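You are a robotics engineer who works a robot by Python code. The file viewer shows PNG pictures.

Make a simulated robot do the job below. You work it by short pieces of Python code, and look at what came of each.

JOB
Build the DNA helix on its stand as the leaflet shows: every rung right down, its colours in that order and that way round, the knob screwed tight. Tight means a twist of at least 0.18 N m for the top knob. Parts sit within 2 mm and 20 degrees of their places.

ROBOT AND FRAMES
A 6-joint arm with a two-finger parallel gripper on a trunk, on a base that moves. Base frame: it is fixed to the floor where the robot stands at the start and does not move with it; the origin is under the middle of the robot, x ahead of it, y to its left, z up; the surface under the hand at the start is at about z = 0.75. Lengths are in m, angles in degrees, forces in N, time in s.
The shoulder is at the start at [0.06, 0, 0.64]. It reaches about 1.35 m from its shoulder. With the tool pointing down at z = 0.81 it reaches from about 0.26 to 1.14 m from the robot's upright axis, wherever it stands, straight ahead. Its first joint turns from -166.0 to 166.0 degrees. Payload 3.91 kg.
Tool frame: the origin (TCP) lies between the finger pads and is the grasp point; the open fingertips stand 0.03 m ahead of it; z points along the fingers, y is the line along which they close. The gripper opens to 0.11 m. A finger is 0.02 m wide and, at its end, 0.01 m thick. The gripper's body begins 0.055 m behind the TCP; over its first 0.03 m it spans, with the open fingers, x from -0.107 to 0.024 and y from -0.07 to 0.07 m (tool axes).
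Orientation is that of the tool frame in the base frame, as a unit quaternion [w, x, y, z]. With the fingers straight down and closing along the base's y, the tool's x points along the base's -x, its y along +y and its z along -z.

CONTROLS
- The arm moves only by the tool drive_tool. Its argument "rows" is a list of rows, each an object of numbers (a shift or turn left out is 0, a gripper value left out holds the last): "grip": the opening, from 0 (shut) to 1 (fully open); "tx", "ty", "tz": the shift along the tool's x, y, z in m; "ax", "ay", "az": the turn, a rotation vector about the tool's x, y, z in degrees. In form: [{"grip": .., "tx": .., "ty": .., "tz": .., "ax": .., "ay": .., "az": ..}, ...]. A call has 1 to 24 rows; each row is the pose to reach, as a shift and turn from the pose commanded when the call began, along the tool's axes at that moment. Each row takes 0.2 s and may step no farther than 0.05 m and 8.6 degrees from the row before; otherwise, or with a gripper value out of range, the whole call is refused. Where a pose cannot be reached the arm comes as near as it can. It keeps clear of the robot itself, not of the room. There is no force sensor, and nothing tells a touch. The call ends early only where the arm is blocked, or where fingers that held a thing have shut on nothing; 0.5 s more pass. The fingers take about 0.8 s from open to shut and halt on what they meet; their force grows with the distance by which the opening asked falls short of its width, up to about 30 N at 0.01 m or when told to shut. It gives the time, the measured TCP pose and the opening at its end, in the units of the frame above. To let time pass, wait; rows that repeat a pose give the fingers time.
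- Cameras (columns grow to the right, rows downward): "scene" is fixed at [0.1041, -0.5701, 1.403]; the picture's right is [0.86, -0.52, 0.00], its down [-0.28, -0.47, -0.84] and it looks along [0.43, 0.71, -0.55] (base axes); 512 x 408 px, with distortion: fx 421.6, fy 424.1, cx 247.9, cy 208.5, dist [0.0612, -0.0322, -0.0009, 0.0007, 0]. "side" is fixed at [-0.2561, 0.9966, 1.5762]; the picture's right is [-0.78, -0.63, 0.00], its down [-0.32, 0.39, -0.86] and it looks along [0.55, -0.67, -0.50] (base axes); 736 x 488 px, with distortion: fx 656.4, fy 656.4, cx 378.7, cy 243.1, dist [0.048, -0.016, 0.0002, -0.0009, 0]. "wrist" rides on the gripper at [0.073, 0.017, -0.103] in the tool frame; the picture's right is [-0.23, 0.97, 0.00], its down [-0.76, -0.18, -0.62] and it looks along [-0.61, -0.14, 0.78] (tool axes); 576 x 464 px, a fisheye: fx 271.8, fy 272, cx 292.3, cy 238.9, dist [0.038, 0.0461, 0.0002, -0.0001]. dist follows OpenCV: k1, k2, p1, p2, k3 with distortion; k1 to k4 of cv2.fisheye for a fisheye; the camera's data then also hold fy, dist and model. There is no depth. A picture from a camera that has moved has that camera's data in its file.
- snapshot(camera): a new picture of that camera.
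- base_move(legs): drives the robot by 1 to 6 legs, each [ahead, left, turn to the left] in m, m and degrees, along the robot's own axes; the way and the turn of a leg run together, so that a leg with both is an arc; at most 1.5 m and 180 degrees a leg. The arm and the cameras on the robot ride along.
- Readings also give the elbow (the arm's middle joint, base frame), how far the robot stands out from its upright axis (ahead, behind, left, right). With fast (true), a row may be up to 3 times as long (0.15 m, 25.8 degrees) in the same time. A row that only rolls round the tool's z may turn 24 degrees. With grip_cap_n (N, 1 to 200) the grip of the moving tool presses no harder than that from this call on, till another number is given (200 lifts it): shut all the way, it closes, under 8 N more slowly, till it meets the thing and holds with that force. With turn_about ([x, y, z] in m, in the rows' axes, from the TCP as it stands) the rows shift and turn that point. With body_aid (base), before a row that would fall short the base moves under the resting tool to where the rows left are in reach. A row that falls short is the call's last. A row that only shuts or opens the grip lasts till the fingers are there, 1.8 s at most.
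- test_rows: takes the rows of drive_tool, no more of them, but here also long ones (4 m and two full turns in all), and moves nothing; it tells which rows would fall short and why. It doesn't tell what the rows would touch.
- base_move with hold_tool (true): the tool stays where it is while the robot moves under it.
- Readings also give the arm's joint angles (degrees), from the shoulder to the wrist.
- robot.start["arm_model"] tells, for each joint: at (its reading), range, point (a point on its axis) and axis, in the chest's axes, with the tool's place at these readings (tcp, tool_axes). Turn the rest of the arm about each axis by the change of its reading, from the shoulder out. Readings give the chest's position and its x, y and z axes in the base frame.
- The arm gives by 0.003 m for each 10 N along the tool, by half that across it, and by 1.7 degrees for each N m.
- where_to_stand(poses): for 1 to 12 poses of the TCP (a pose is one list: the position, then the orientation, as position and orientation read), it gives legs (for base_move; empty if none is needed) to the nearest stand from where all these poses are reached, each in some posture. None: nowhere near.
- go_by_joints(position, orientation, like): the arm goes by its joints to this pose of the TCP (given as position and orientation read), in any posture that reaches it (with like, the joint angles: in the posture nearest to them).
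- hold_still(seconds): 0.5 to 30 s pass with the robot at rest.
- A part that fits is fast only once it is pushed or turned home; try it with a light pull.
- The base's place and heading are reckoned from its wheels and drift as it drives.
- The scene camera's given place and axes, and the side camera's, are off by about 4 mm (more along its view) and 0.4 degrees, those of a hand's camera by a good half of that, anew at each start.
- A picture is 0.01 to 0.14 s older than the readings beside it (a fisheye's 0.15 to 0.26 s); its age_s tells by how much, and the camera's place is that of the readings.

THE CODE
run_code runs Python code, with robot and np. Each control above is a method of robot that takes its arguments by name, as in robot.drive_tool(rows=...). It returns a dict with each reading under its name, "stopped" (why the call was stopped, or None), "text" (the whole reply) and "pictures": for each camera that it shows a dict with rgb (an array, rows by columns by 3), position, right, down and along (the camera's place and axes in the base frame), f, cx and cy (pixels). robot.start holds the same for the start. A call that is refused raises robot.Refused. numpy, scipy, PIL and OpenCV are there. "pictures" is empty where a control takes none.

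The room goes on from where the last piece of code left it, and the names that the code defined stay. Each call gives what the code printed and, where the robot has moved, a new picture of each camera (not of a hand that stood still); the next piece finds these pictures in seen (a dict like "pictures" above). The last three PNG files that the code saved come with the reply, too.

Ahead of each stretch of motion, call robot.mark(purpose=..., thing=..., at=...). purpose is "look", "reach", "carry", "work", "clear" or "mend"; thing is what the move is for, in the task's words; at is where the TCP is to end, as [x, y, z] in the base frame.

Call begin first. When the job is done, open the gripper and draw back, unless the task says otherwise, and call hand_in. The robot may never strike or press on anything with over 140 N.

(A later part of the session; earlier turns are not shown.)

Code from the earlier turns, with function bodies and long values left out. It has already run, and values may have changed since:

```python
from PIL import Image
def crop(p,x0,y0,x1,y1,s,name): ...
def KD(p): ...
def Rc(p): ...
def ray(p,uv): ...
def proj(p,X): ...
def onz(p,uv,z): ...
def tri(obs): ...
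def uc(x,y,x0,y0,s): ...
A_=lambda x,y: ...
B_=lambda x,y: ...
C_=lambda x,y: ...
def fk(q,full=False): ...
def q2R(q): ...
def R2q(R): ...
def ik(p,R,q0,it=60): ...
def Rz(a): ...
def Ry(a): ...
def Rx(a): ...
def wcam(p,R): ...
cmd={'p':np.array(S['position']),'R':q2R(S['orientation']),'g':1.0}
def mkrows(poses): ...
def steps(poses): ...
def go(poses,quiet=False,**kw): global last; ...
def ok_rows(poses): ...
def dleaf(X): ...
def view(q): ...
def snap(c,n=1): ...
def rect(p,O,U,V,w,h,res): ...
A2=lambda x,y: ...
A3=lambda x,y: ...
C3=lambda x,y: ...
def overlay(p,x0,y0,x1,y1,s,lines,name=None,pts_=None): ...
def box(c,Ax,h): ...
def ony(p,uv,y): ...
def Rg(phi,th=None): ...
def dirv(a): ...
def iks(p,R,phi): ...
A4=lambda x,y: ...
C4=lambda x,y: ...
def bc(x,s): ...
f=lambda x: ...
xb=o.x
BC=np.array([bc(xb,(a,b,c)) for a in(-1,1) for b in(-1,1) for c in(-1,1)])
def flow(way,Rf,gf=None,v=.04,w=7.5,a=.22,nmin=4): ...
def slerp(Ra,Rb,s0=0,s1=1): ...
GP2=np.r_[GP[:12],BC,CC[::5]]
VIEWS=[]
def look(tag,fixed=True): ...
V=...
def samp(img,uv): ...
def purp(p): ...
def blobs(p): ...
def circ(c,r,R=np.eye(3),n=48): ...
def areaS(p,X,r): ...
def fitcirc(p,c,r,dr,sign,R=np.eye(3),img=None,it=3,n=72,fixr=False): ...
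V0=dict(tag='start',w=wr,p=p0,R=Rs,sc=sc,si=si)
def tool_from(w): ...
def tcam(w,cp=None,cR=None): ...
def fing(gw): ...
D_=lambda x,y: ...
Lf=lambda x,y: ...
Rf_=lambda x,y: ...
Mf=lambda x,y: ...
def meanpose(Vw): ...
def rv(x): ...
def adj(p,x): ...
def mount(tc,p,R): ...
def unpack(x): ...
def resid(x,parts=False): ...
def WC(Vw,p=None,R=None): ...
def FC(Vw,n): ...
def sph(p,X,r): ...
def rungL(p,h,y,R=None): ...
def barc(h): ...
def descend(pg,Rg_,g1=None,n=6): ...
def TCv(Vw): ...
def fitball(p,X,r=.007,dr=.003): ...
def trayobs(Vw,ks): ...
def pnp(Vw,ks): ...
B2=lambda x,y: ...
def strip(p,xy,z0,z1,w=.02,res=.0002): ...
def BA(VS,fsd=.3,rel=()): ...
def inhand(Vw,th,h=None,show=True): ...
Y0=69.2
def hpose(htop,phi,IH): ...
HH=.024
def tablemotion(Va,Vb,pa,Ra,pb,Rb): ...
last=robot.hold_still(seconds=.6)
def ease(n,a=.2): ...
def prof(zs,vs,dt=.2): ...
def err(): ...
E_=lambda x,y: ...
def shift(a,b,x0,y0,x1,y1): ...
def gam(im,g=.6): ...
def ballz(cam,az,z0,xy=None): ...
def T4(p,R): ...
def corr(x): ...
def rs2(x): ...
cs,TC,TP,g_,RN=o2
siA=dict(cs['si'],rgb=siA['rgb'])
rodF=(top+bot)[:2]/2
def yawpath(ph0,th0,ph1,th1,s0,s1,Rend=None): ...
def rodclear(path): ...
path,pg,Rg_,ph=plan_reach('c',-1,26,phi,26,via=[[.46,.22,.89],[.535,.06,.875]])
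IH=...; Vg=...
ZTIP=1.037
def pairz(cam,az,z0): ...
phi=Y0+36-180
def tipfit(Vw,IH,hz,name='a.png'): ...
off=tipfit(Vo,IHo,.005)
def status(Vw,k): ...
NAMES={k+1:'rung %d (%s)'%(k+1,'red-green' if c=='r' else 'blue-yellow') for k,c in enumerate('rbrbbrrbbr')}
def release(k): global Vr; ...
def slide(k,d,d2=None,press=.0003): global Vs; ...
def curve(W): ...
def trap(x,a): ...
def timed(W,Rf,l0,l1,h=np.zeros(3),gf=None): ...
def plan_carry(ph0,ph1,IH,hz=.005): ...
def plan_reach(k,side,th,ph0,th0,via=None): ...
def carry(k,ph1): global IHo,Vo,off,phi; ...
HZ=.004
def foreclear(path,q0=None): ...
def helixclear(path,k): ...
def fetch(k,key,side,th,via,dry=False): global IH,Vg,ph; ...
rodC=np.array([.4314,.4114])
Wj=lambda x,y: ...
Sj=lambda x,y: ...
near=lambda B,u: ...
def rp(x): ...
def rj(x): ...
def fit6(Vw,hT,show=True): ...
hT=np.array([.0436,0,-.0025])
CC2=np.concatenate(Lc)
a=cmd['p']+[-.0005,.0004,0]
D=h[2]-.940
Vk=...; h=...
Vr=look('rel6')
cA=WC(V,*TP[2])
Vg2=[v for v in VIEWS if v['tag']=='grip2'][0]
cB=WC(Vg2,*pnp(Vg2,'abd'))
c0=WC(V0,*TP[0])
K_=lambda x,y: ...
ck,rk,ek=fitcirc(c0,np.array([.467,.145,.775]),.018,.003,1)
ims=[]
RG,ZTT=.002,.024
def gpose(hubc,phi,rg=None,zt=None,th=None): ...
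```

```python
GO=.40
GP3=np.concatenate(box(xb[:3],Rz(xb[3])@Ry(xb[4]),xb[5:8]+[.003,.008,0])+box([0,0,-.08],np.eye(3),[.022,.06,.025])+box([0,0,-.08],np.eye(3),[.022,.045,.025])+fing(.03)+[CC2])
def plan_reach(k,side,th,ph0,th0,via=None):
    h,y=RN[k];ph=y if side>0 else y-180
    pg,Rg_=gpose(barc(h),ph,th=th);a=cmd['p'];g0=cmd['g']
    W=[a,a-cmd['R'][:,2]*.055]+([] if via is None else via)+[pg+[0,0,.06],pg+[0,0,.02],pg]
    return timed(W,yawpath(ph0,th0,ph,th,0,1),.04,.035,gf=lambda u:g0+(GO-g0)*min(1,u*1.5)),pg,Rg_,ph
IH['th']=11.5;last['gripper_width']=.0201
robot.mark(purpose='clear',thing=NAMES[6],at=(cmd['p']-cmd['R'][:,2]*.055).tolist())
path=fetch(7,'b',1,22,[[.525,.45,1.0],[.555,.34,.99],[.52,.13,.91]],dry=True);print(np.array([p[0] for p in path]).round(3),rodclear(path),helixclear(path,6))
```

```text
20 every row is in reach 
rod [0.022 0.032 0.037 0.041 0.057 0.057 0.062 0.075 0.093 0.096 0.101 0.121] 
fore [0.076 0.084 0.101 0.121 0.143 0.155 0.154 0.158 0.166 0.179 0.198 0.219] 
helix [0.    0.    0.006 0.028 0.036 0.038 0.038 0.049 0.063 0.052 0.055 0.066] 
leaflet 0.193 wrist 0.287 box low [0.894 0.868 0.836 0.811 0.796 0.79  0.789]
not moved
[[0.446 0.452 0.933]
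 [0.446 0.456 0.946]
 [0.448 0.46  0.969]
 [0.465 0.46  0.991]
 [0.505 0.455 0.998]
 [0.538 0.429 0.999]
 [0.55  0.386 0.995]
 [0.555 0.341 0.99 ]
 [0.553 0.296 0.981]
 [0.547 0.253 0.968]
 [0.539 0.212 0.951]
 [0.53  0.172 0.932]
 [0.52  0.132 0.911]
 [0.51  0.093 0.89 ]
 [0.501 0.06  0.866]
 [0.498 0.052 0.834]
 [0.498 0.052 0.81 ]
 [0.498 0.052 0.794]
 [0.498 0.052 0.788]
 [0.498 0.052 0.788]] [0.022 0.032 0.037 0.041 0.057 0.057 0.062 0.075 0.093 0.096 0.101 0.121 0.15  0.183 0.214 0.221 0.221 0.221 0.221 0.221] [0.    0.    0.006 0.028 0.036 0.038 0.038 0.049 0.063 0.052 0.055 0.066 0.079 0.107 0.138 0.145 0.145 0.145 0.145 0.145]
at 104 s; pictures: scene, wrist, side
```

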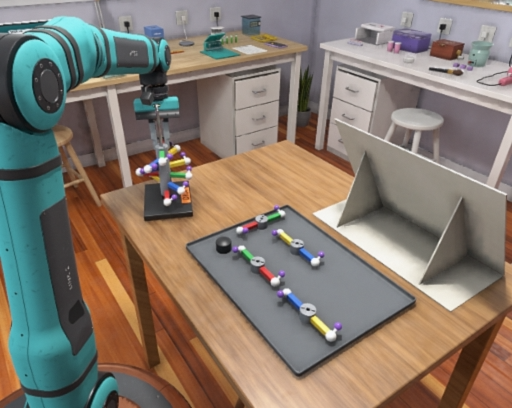

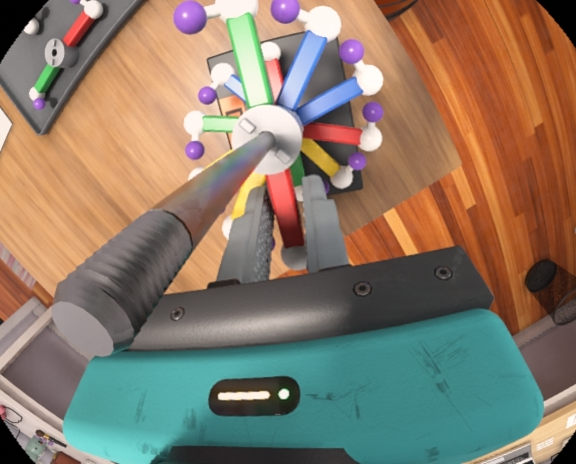

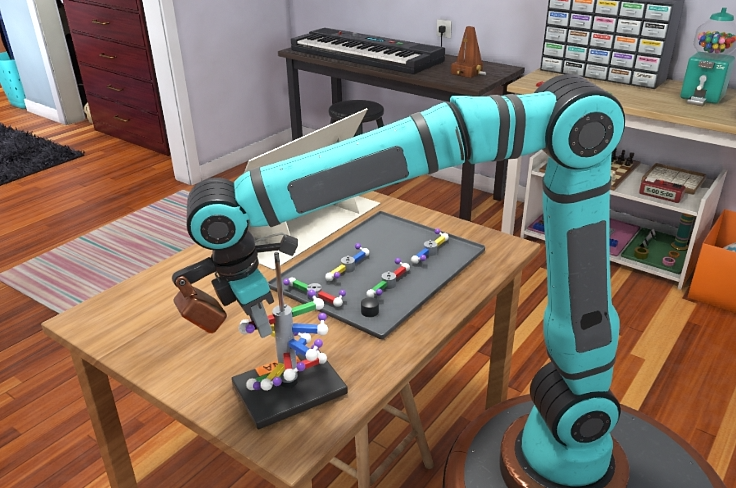

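```python
_=fetch(7,'b',1,22,[[.525,.45,1.0],[.555,.34,.99],[.52,.13,.91]])
c=TCv(Vg);Rr=gpose([0,0,0],0,th=22)[1].T
overlay(c,180,30,400,280,4,rungL(c,IH['h'],0,Rr@Rz(IH['yaw'])),'a.png')
```

```text
20 every row is in reach 
rod [0.022 0.032 0.037 0.041 0.057 0.057 0.062 0.075 0.093 0.096 0.101 0.121] 
fore [0.076 0.084 0.101 0.121 0.143 0.155 0.154 0.158 0.166 0.179 0.198 0.219] 
helix [0.    0.    0.006 0.028 0.036 0.038 0.038 0.049 0.063 0.052 0.055 0.066] 
leaflet 0.193 wrist 0.287 box low [0.894 0.868 0.836 0.811 0.796 0.79  0.789]
t 109.2 pos [0.4975, 0.0523, 0.7887] err mm [-0.7 -0.1  0.9] deg [-0.02  0.4  -0.32] w 0.031 q [-16.5, -7.7, 0.0, 130.1, -23.4, 65.6, -64.4]
read-cmd mm [-0.4 -0.4  0.8] deg [-0.01  0.42 -0.24]
hub off mm [ 0.81 -0.07 -1.31] r 16.14 hole [ 0.03 -0.04 -0.  ] 4.29 yaw -0.2 px [284.53 201.9 ] [220.14  93.22]
5 want 213.2 0.9 pair None single (array([207.4093,   0.9063]), np.float64(1.07), array([ 0.43, -0.68])) None
6 want 249.2 0.924 pair (array([248.4517,   0.9252,   0.0006]), array([-0.1,  0.1,  0.1, -0.1])) single (array([247.5537,   0.9259]), np.float64(1.09), array([ 0.68, -0.5 ])) (array([429.1672,   0.9255]), np.float64(1.16), array([-0.11, -0.77]))
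tip (0.992, array([ 0.02, -0.02], dtype=float32)) plate (0.962, array([-0.04, -0.11], dtype=float32))
at 109 s; pictures: scene, wrist, side, b.png, a.png
```

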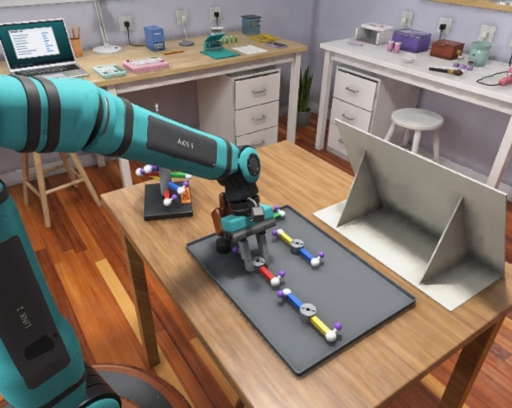

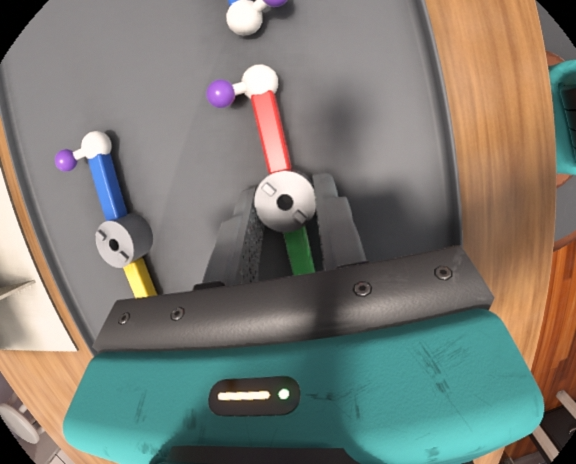

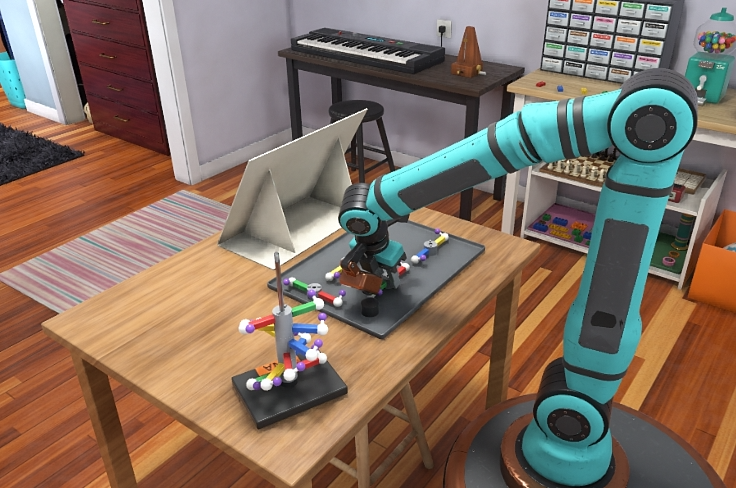

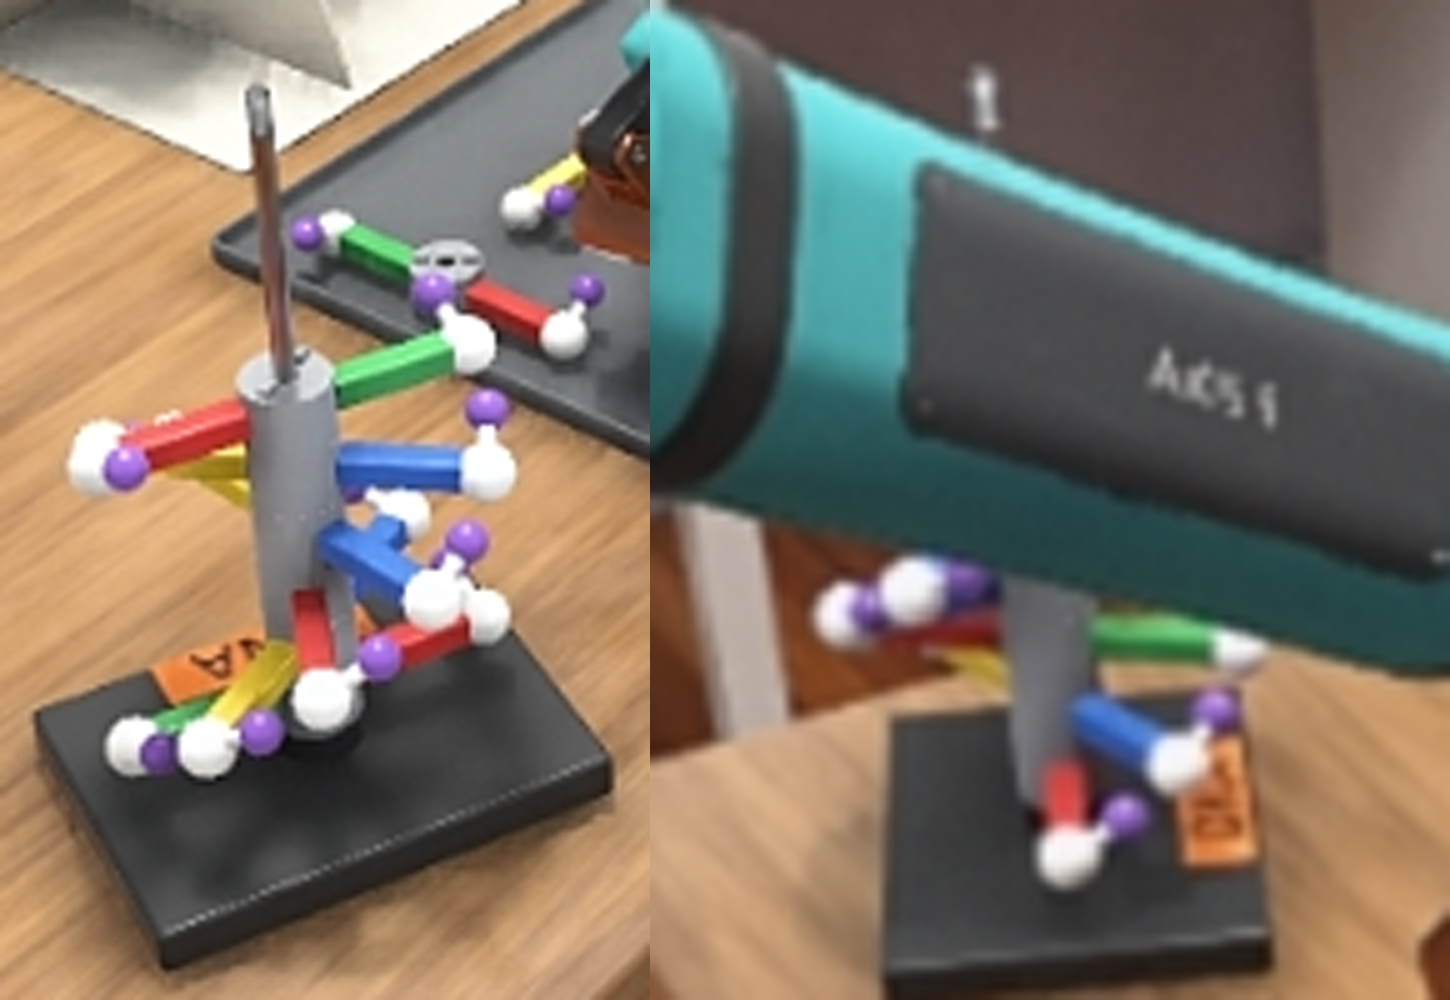

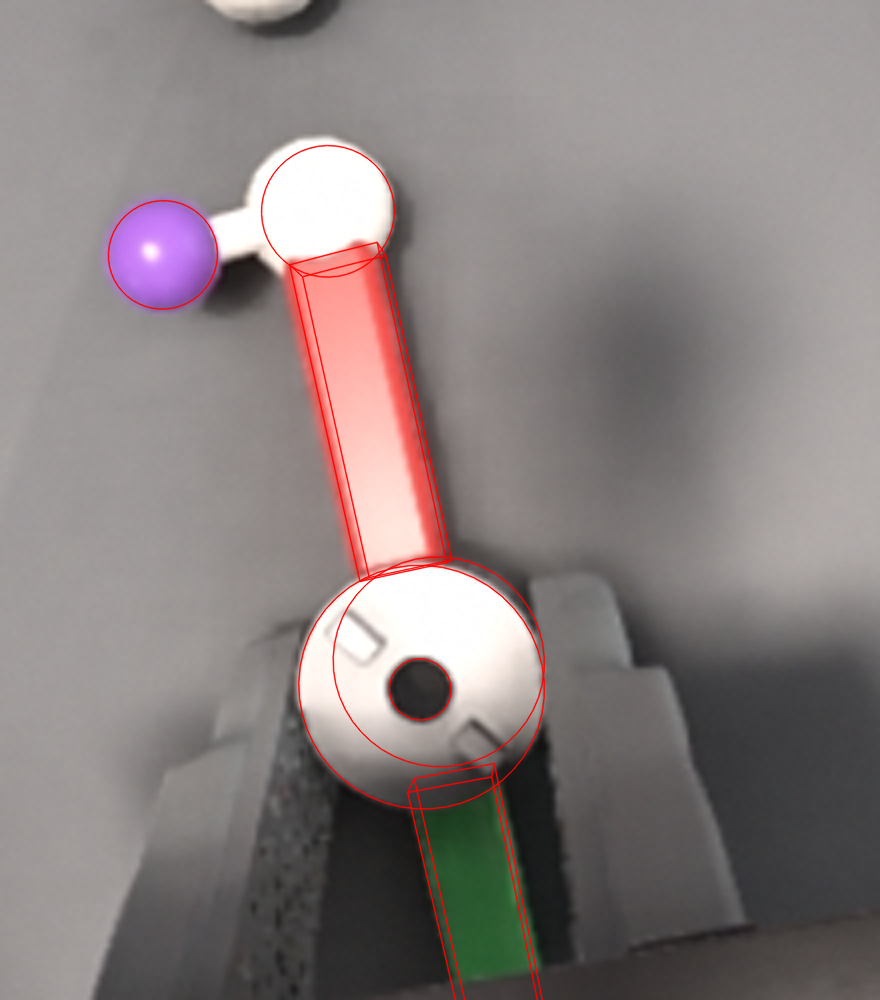

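```python
def carry(k,ph1):
    global Vo,IHo,off,phi
    path=plan_carry(ph,ph1,IH,HZ);t=ok_rows(path[-24:]);cl=rodclear(path);lf=min(dleaf(p[0]+GP2@p[1].T).min() for p in path);hc=helixclear(path,k-1).min();print(len(path),t,cl.min(),round(lf,3),hc)
    if t.startswith('every') and cl.min()>.012 and lf>.025 and hc>.03:
        phi=ph1;robot.mark(purpose='carry',thing=NAMES[k],at=hpose(np.r_[rodC,.804+HH*(k-1)],ph1,IH)[0].tolist())
        go(path);Vo=look('over%d'%k);err();IHo=inhand(Vo,IH['th']);off=tipfit(Vo,IHo,HZ)
rodC=np.array([.4314,.4117])
carry(7,Y0+36-.4)
```

```text
17 every row is in reach 0.017 0.24 0.103
t 112.9 pos [0.4295, 0.4222, 1.0764] err mm [ 0.8  0.7 -0.2] deg [ 0.1   0.27 -0.07] w 0.031 q [-54.9, 1.0, 0.0, 90.0, -16.9, 103.0, -51.8]
read-cmd mm [-0.1 -0.  -0.2] deg [ 0.03  0.24 -0.14]
hub off mm [ 0.8  -0.08 -1.3 ] r 16.12 hole [0.06 0.01 0.  ] 4.33 yaw -0.25 px [284.51 201.89] [220.2   93.14]
tip off (rung axes) mm [0.7 0.6 0. ] base [-0.76  0.52 -0.  ] fit 16.5 [ 70. 146.  55. 100.]
at 113 s; pictures: scene, wrist, side, a.png
```

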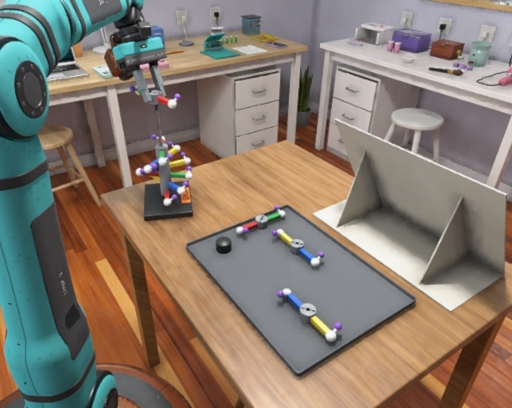

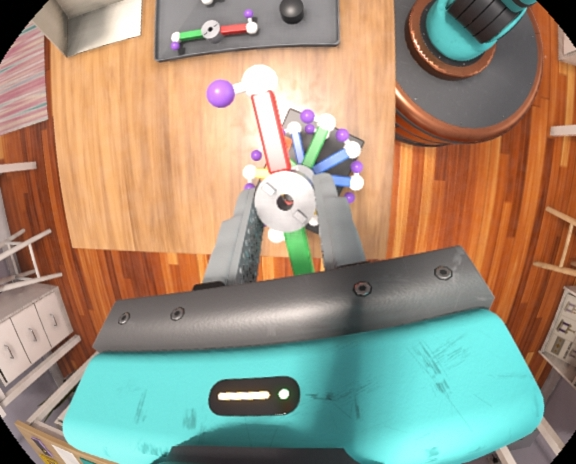

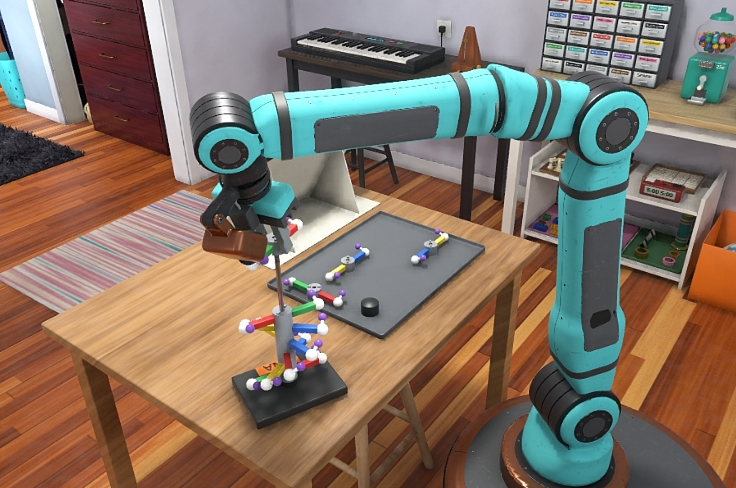

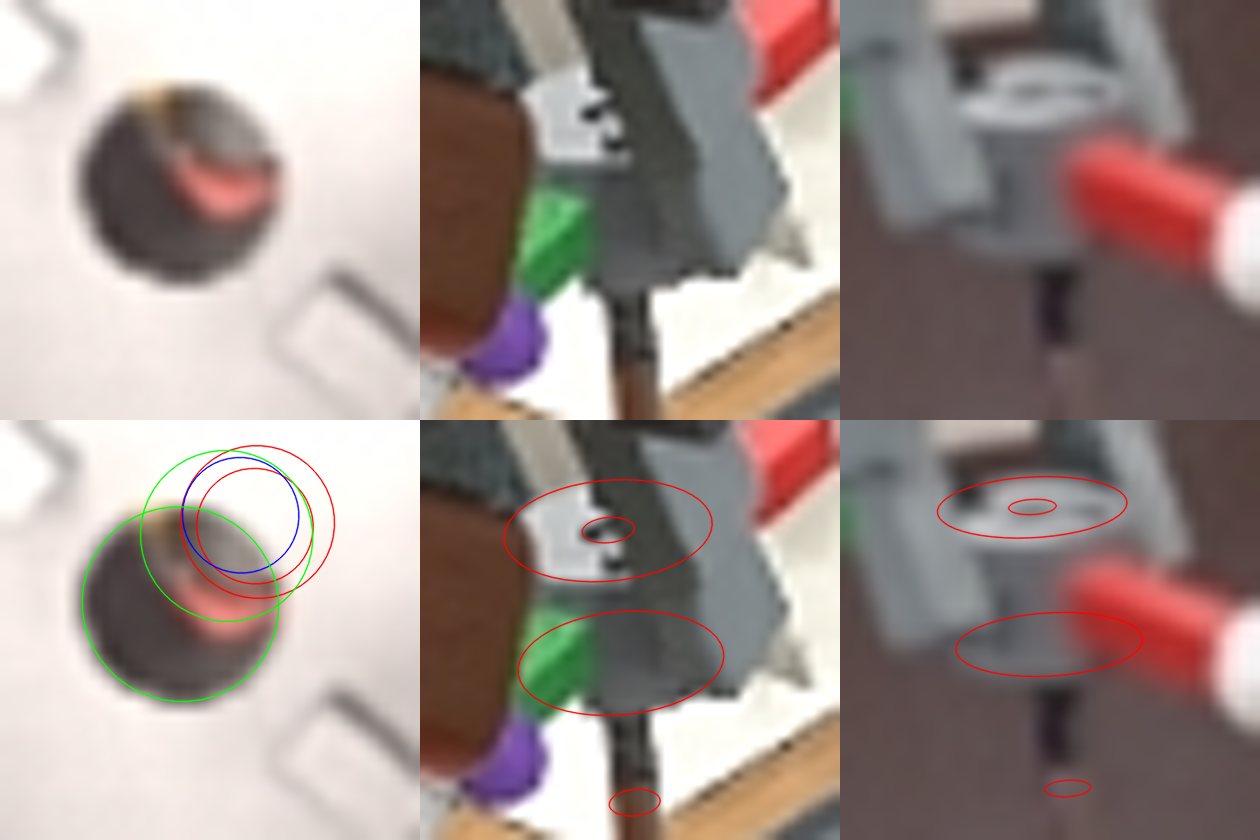

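```python
slide(7,[-.0003,.0003,0],[-.0002,.0002,0],press=-.0003)
```

```text
t 115.9 pos [0.4301, 0.4221, 0.9607] err mm [1.6 0.4 0.8] deg [ 0.1   0.27 -0.07] w 0.031 q [-54.8, 1.5, 0.0, 101.6, -16.5, 91.5, -48.4]
read-cmd mm [ 1.2 -0.4  0.8] deg [ 0.08  0.36 -0.12]
hub off mm [ 0.8  -0.08 -1.27] r 16.11 hole [ 0.26 -0.25 -0.  ] 4.66 yaw -0.24 px [284.5  201.89] [220.16  93.14]
6 want 249.2 0.924 pair (array([248.1279,   0.924 ,  -0.0006]), array([-0.6,  0.9,  0.5, -0.9])) single (array([247.4228,   0.9261]), np.float64(1.07), array([ 0.73, -0.56])) (array([425.5996,   0.9206]), np.float64(0.55), array([-1.36,  0.6 ]))
7 want 285.2 0.948 pair None single None (array([468.6538,   0.9483]), np.float64(0.45), array([ 2.51, -0.07]))
tip (0.439, array([ -8.13, -11.49], dtype=float32)) plate (0.867, array([ 2.42, -0.7 ], dtype=float32))
at 116 s; pictures: scene, wrist, side, b.png
```

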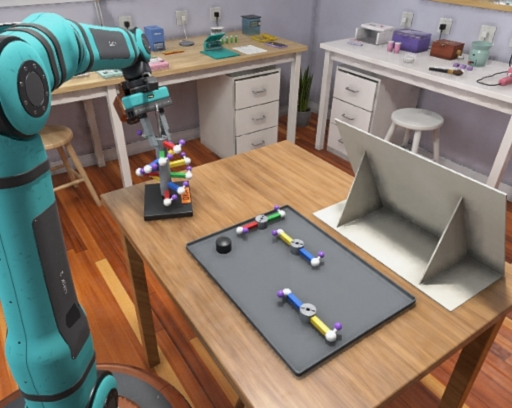

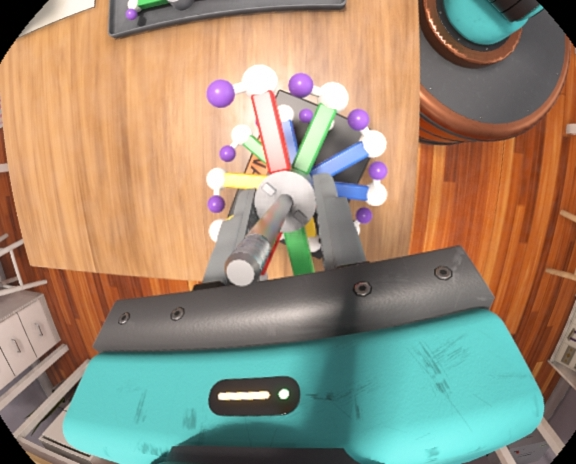

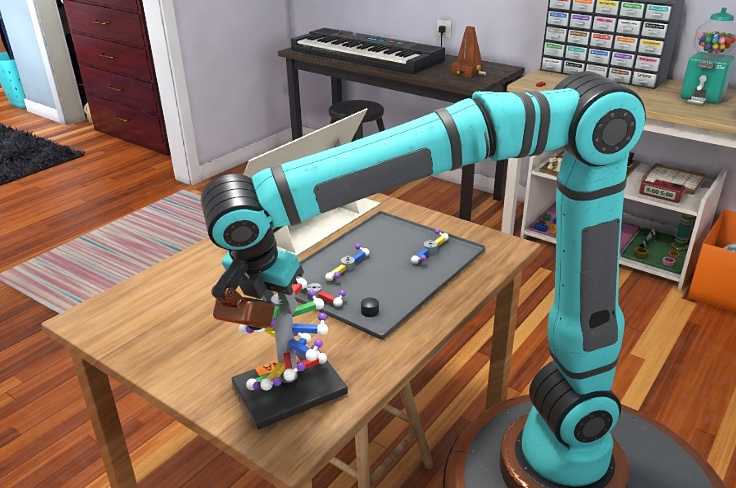

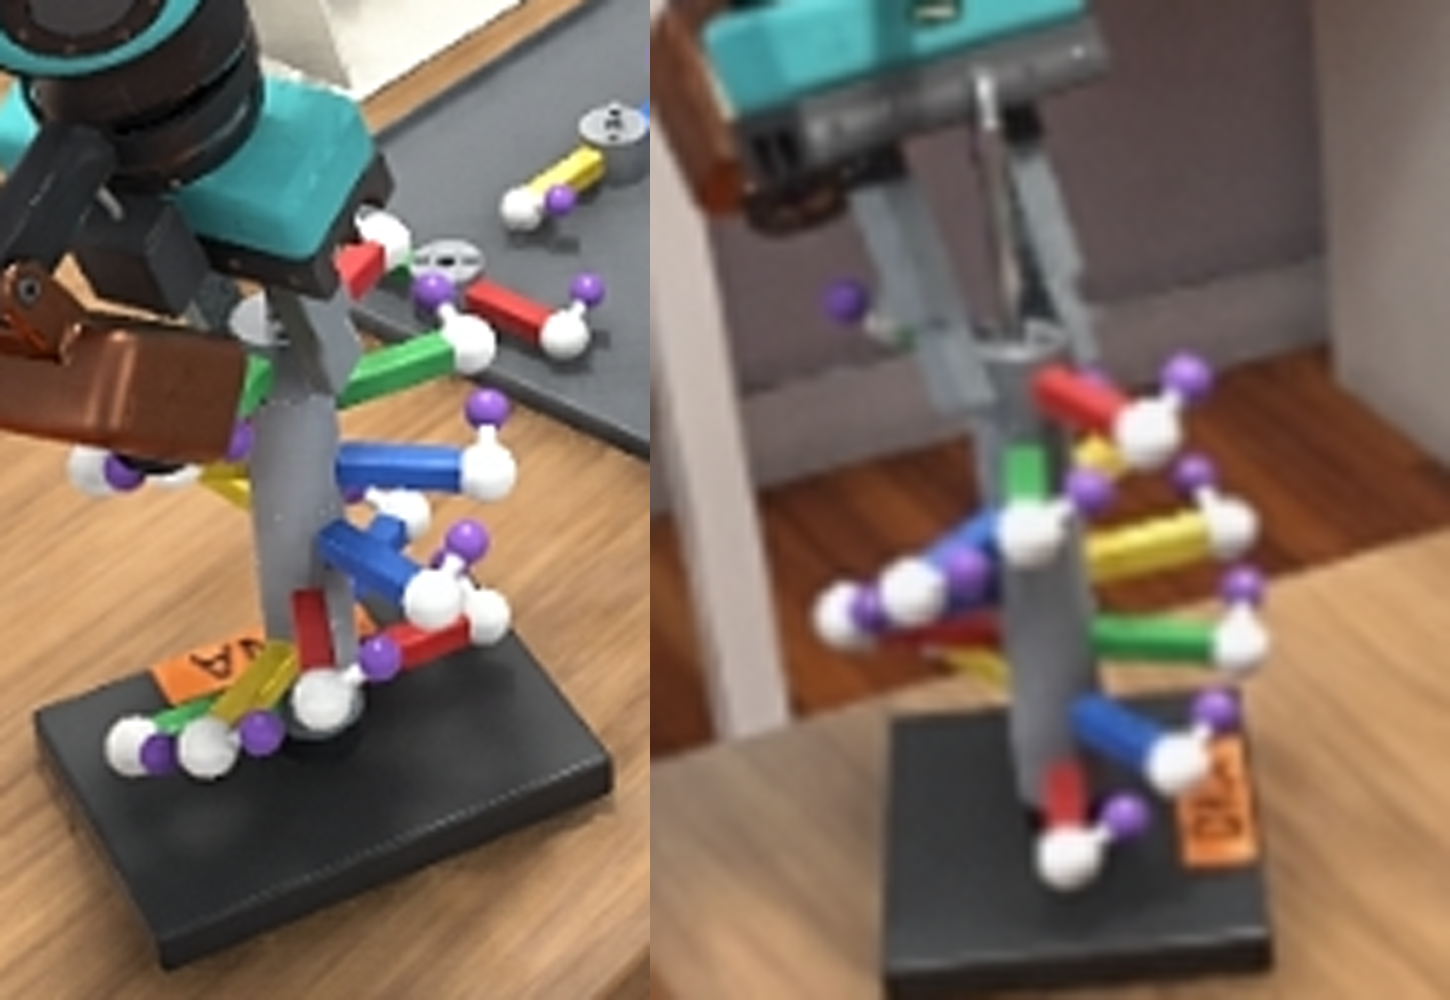

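```python
def tiplen(Vw,I,L0):
    c=TCv(Vw);Rr=gpose([0,0,0],0,th=I['th'])[1].T;best=[]
    for dl in(-.002,0,.002):
        ct,rt,e=fitcirc(c,I['h']+Rr[:,2]*(L0+dl),.003,.0012,-1,Rr);best.append((e,rt,ct))
    e,rt,ct=min(best,key=lambda b:b[0]);d=Rr.T@(ct-c['position']);o=Rr.T@(c['position']-I['h']);t=-(o[:2]@d[:2])/(d[:2]@d[:2])
    print('free rod by size',(o+d*.003/rt).round(4),'by axis',(o+d*t).round(4),'e',round(e*1e3,3))
def release(k):
    global Vr
    robot.mark(purpose='clear',thing=NAMES[k],at=np.r_[cmd['p'][:2],1.085].tolist())
    go([(cmd['p'],cmd['R'],GO)]);Vr=look('rel%d'%k);Ir=inhand(Vr,IH['th']);print('hub, chain frame',Vr['cp']+Vr['cR']@Ir['h'],'want free',round(ZTIP-.805-HH*(k-1),4));tiplen(Vr,Ir,ZTIP-.805-HH*(k-1));return Ir
def plan_reach(k,side,th,ph0,th0,via=None):
    h,y=RN[k];ph=y if side>0 else y-180
    pg,Rg_=gpose(barc(h)-[0,0,.0005],ph,th=th);a=cmd['p'];g0=cmd['g'];up=1.085-a[2]
    dd=np.r_[(pg-a)[:2],0];D=np.linalg.norm(dd);dd/=D;out=dirv(ph0)*.004
    W=[a,a+out+[0,0,up*.5],a+out+[0,0,up],a+dd*.06+[0,0,up+.015],a+dd*.15+[0,0,up-.01],a*.2+pg*.8+[0,0,.085],pg+[0,0,.06],pg+[0,0,.02],pg]
    return timed(W,yawpath(ph0,th0,ph,th,0,1),up,.035,gf=lambda u:g0+(GO-g0)*min(1,u*1.5)),pg,Rg_,ph
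GP3=np.concatenate(box(xb[:3],Rz(xb[3])@Ry(xb[4]),xb[5:8]+[.003,.008,0])+box([0,0,-.08],np.eye(3),[.022,.06,.025])+box([0,0,-.08],np.eye(3),[.022,.045,.025])+fing(.042)+[CC2])
Ir=release(7);print(pairz(FC(Vr,'sc'),Y0+36,.949))
cmd['R']=rv([.03,.3,-.08])@cmd['R']
if abs((Vr['cp']+Vr['cR']@Ir['h'])[2]-.9483)<.0015:_=fetch(8,'h',1,22,None)
```

```text
t 116.5 pos [0.4306, 0.4225, 0.9603] err mm [2.1 0.8 0.4] deg [-0.09  0.39 -0.17] w 0.0438 q [-54.8, 1.6, 0.0, 101.5, -16.5, 91.5, -48.4]
hub off mm [ 0.8   0.35 -0.88] r 16.13 hole [ 0.52 -0.24 -0.  ] 4.89 yaw -0.2 px [285.24 201.86] [220.62  92.79]
hub, chain frame [0.4308 0.4118 0.9487] want free 0.088
free rod by size [-0.0002  0.0011  0.0891] by axis [0.0005 0.0005 0.0875] e 0.019
(array([105.9669,   0.9483,  -0.0008]), array([-0.1, -0.1,  0.1,  0.1]))
25 every row is in reach 
rod [0.011 0.012 0.019 0.019 0.019 0.029 0.047 0.063 0.053 0.074 0.086 0.11 ] 
fore [0.08  0.088 0.103 0.124 0.153 0.187 0.188 0.187 0.184 0.19  0.203 0.222] 
helix [0.    0.    0.005 0.031 0.063 0.102 0.112 0.11  0.106 0.111 0.098 0.101] 
leaflet 0.249 wrist 0.297 box low [0.874 0.852 0.825 0.806 0.794 0.789 0.789]
t 123.2 pos [0.5085, -0.1188, 0.789] err mm [1.7 0.  1.7] deg [-0.11  0.05  0.18] w 0.0308 q [5.3, -8.5, 0.0, 130.8, -26.4, 57.5, -83.4]
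read-cmd mm [ 1.7 -0.5  2. ] deg [-0.14 -0.01  0.19]
hub off mm [-0.69 -0.18 -2.04] r 16.13 hole [ 0.07 -0.05  0.  ] 4.26 yaw -0.45 px [283.86 198.92] [220.27  90.58]
6 want 249.2 0.924 pair (array([248.1858,   0.9253,   0.0002]), array([-0.1,  0.2,  0.1, -0.2])) single (array([247.5005,   0.9261]), np.float64(1.05), array([ 0.7 , -0.58])) (array([428.1946,   0.9249]), np.float64(0.98), array([-0.51, -0.75]))
7 want 285.2 0.948 pair (array([286.1808,   0.9466,  -0.0009]), array([ 0.1, -0.9, -0. ,  0.9])) single (array([287.1772,   0.9445]), np.float64(1.94), array([-1.15,  1.63])) (array([465.5464,   0.9481]), np.float64(1.01), array([ 0.25, -0.04]))
tip (0.993, array([ 0.02, -0.05], dtype=float32)) plate (0.916, array([ 0.46, -0.13], dtype=float32))
at 123 s; pictures: scene, wrist, side, b.png
```

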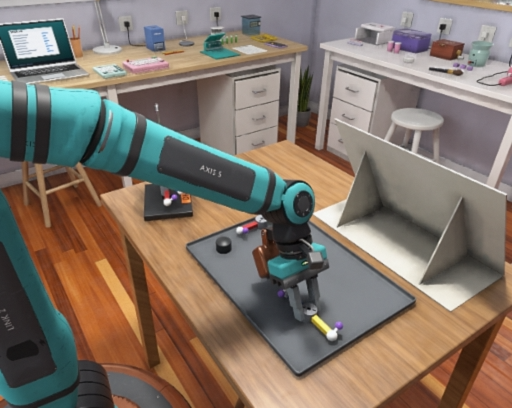

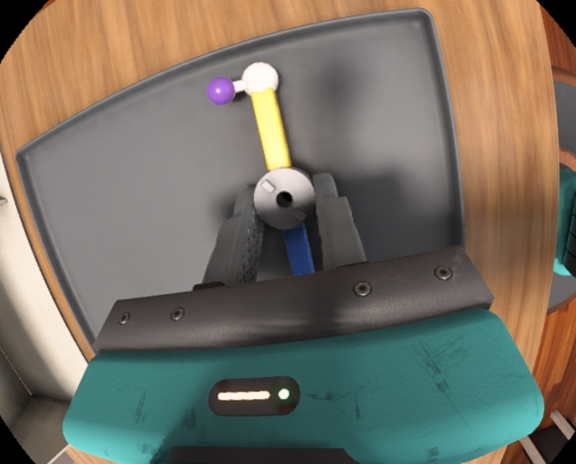

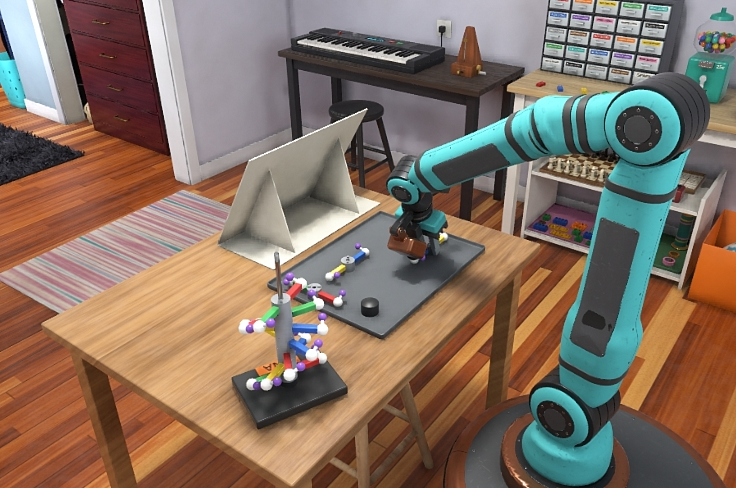

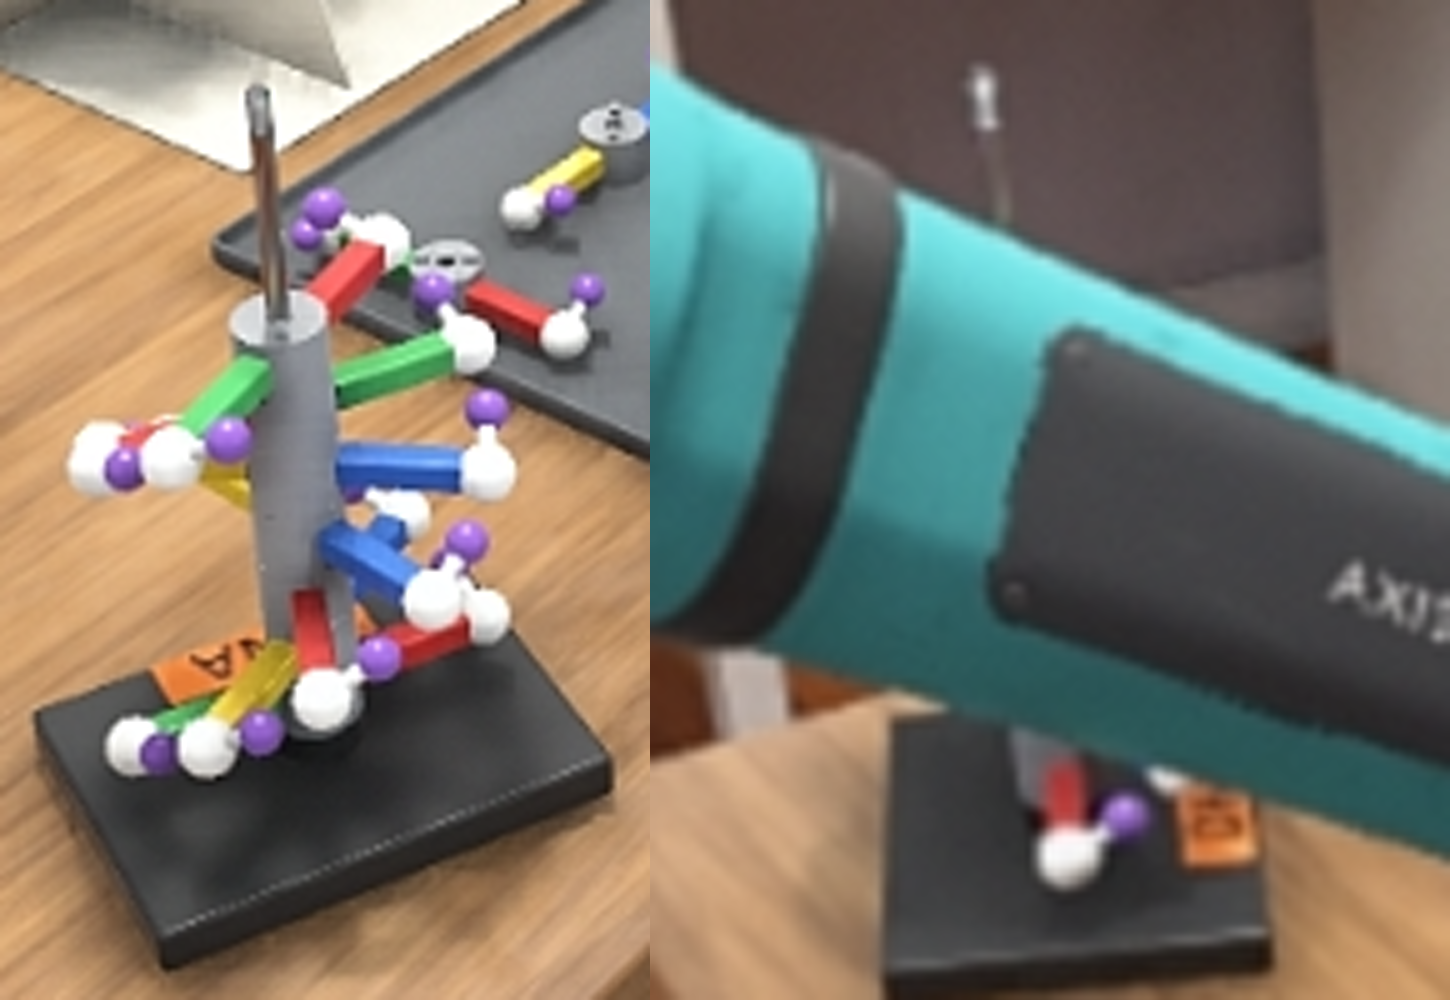

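```python
rodC=np.array([.4315,.4119])
carry(8,Y0+72-.4)
```

```text
22 every row is in reach 0.019 0.241 0.091
t 128.4 pos [0.4224, 0.421, 1.078] err mm [0.1 1.9 0.7] deg [-0.23  0.18 -0.24] w 0.0308 q [-57.2, -3.7, 0.0, 94.8, -21.9, 91.3, -83.9]
read-cmd mm [0.8 0.7 1.3] deg [-0.2   0.19 -0.2 ]
hub off mm [-0.68 -0.14 -1.85] r 16.09 hole [ 0.02 -0.03 -0.  ] 4.27 yaw -0.5 px [283.9  198.97] [220.32  90.43]
tip off (rung axes) mm [-0.3  0.6  0. ] base [-0.14 -0.66 -0.  ] fit 10.1 [ 71. 179.  50.  91.]
at 128 s; pictures: scene, wrist, side, a.png
```

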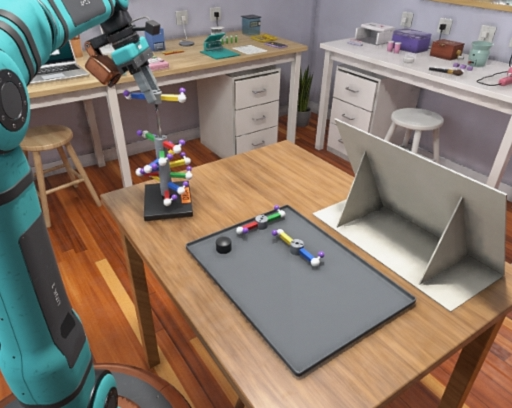

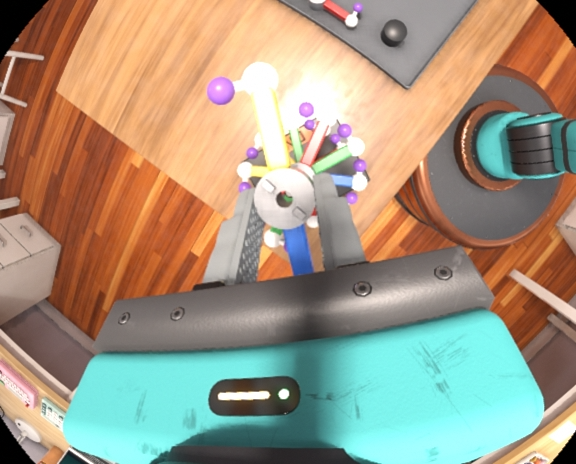

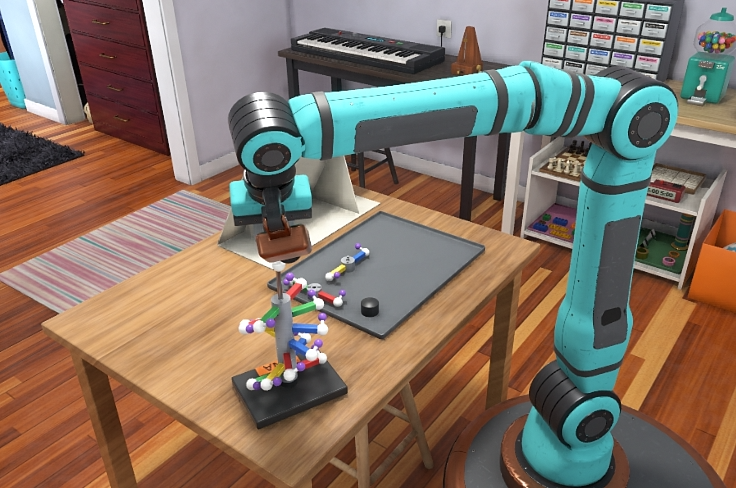

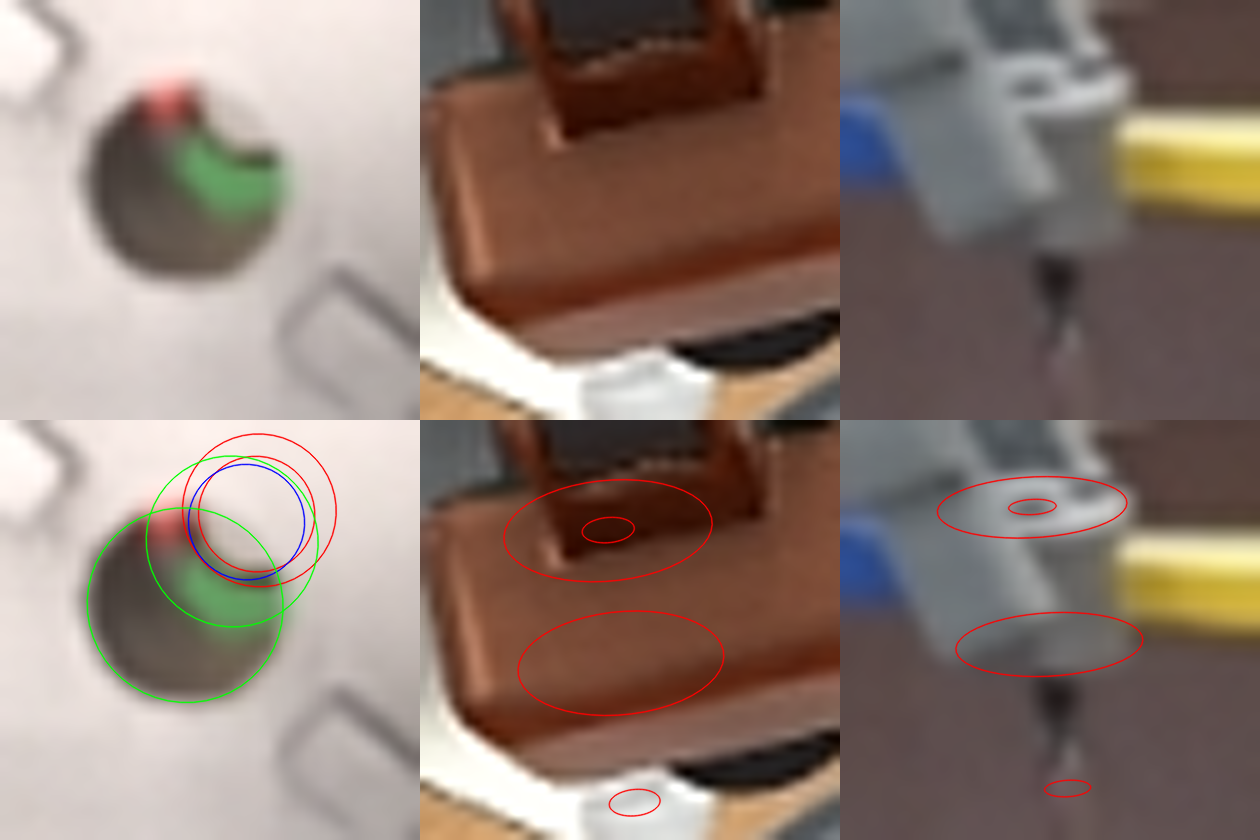

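```python
slide(8,[-.0002,-.0007,0],[-.0003,-.0005,0],press=-.0002);tiplen(Vs,IHo,.064);print(pairz(FC(Vs,'sc'),Y0+72,.973))
```

```text
t 130.9 pos [0.4231, 0.419, 0.9861] err mm [1.1 0.4 1.7] deg [-0.15 -0.21 -0.07] w 0.0308 q [-57.2, -3.7, 0.0, 104.5, -22.3, 82.1, -80.2]
read-cmd mm [ 1.3 -0.1  1.2] deg [-0.11 -0.18 -0.08]
hub off mm [-0.8  -0.12 -0.59] r 16.19 hole [ 0.21 -0.26  0.  ] 4.64 yaw -0.66 px [283.61 199.12] [219.79  89.46]
7 want 285.2 0.948 pair None single None (array([465.3237,   0.9476]), np.float64(0.92), array([0.11, 0.2 ]))
8 want 321.2 0.972 pair None single None None
no shift
free rod by size [-0.0003  0.      0.0633] by axis [-0.0002 -0.0001  0.0628] e 0.029
(array([140.5485,   0.9754,  -0.0005]), array([ 0.2, -0. , -0.3, -0. ]))
at 131 s; pictures: scene, wrist, side, b.png
```

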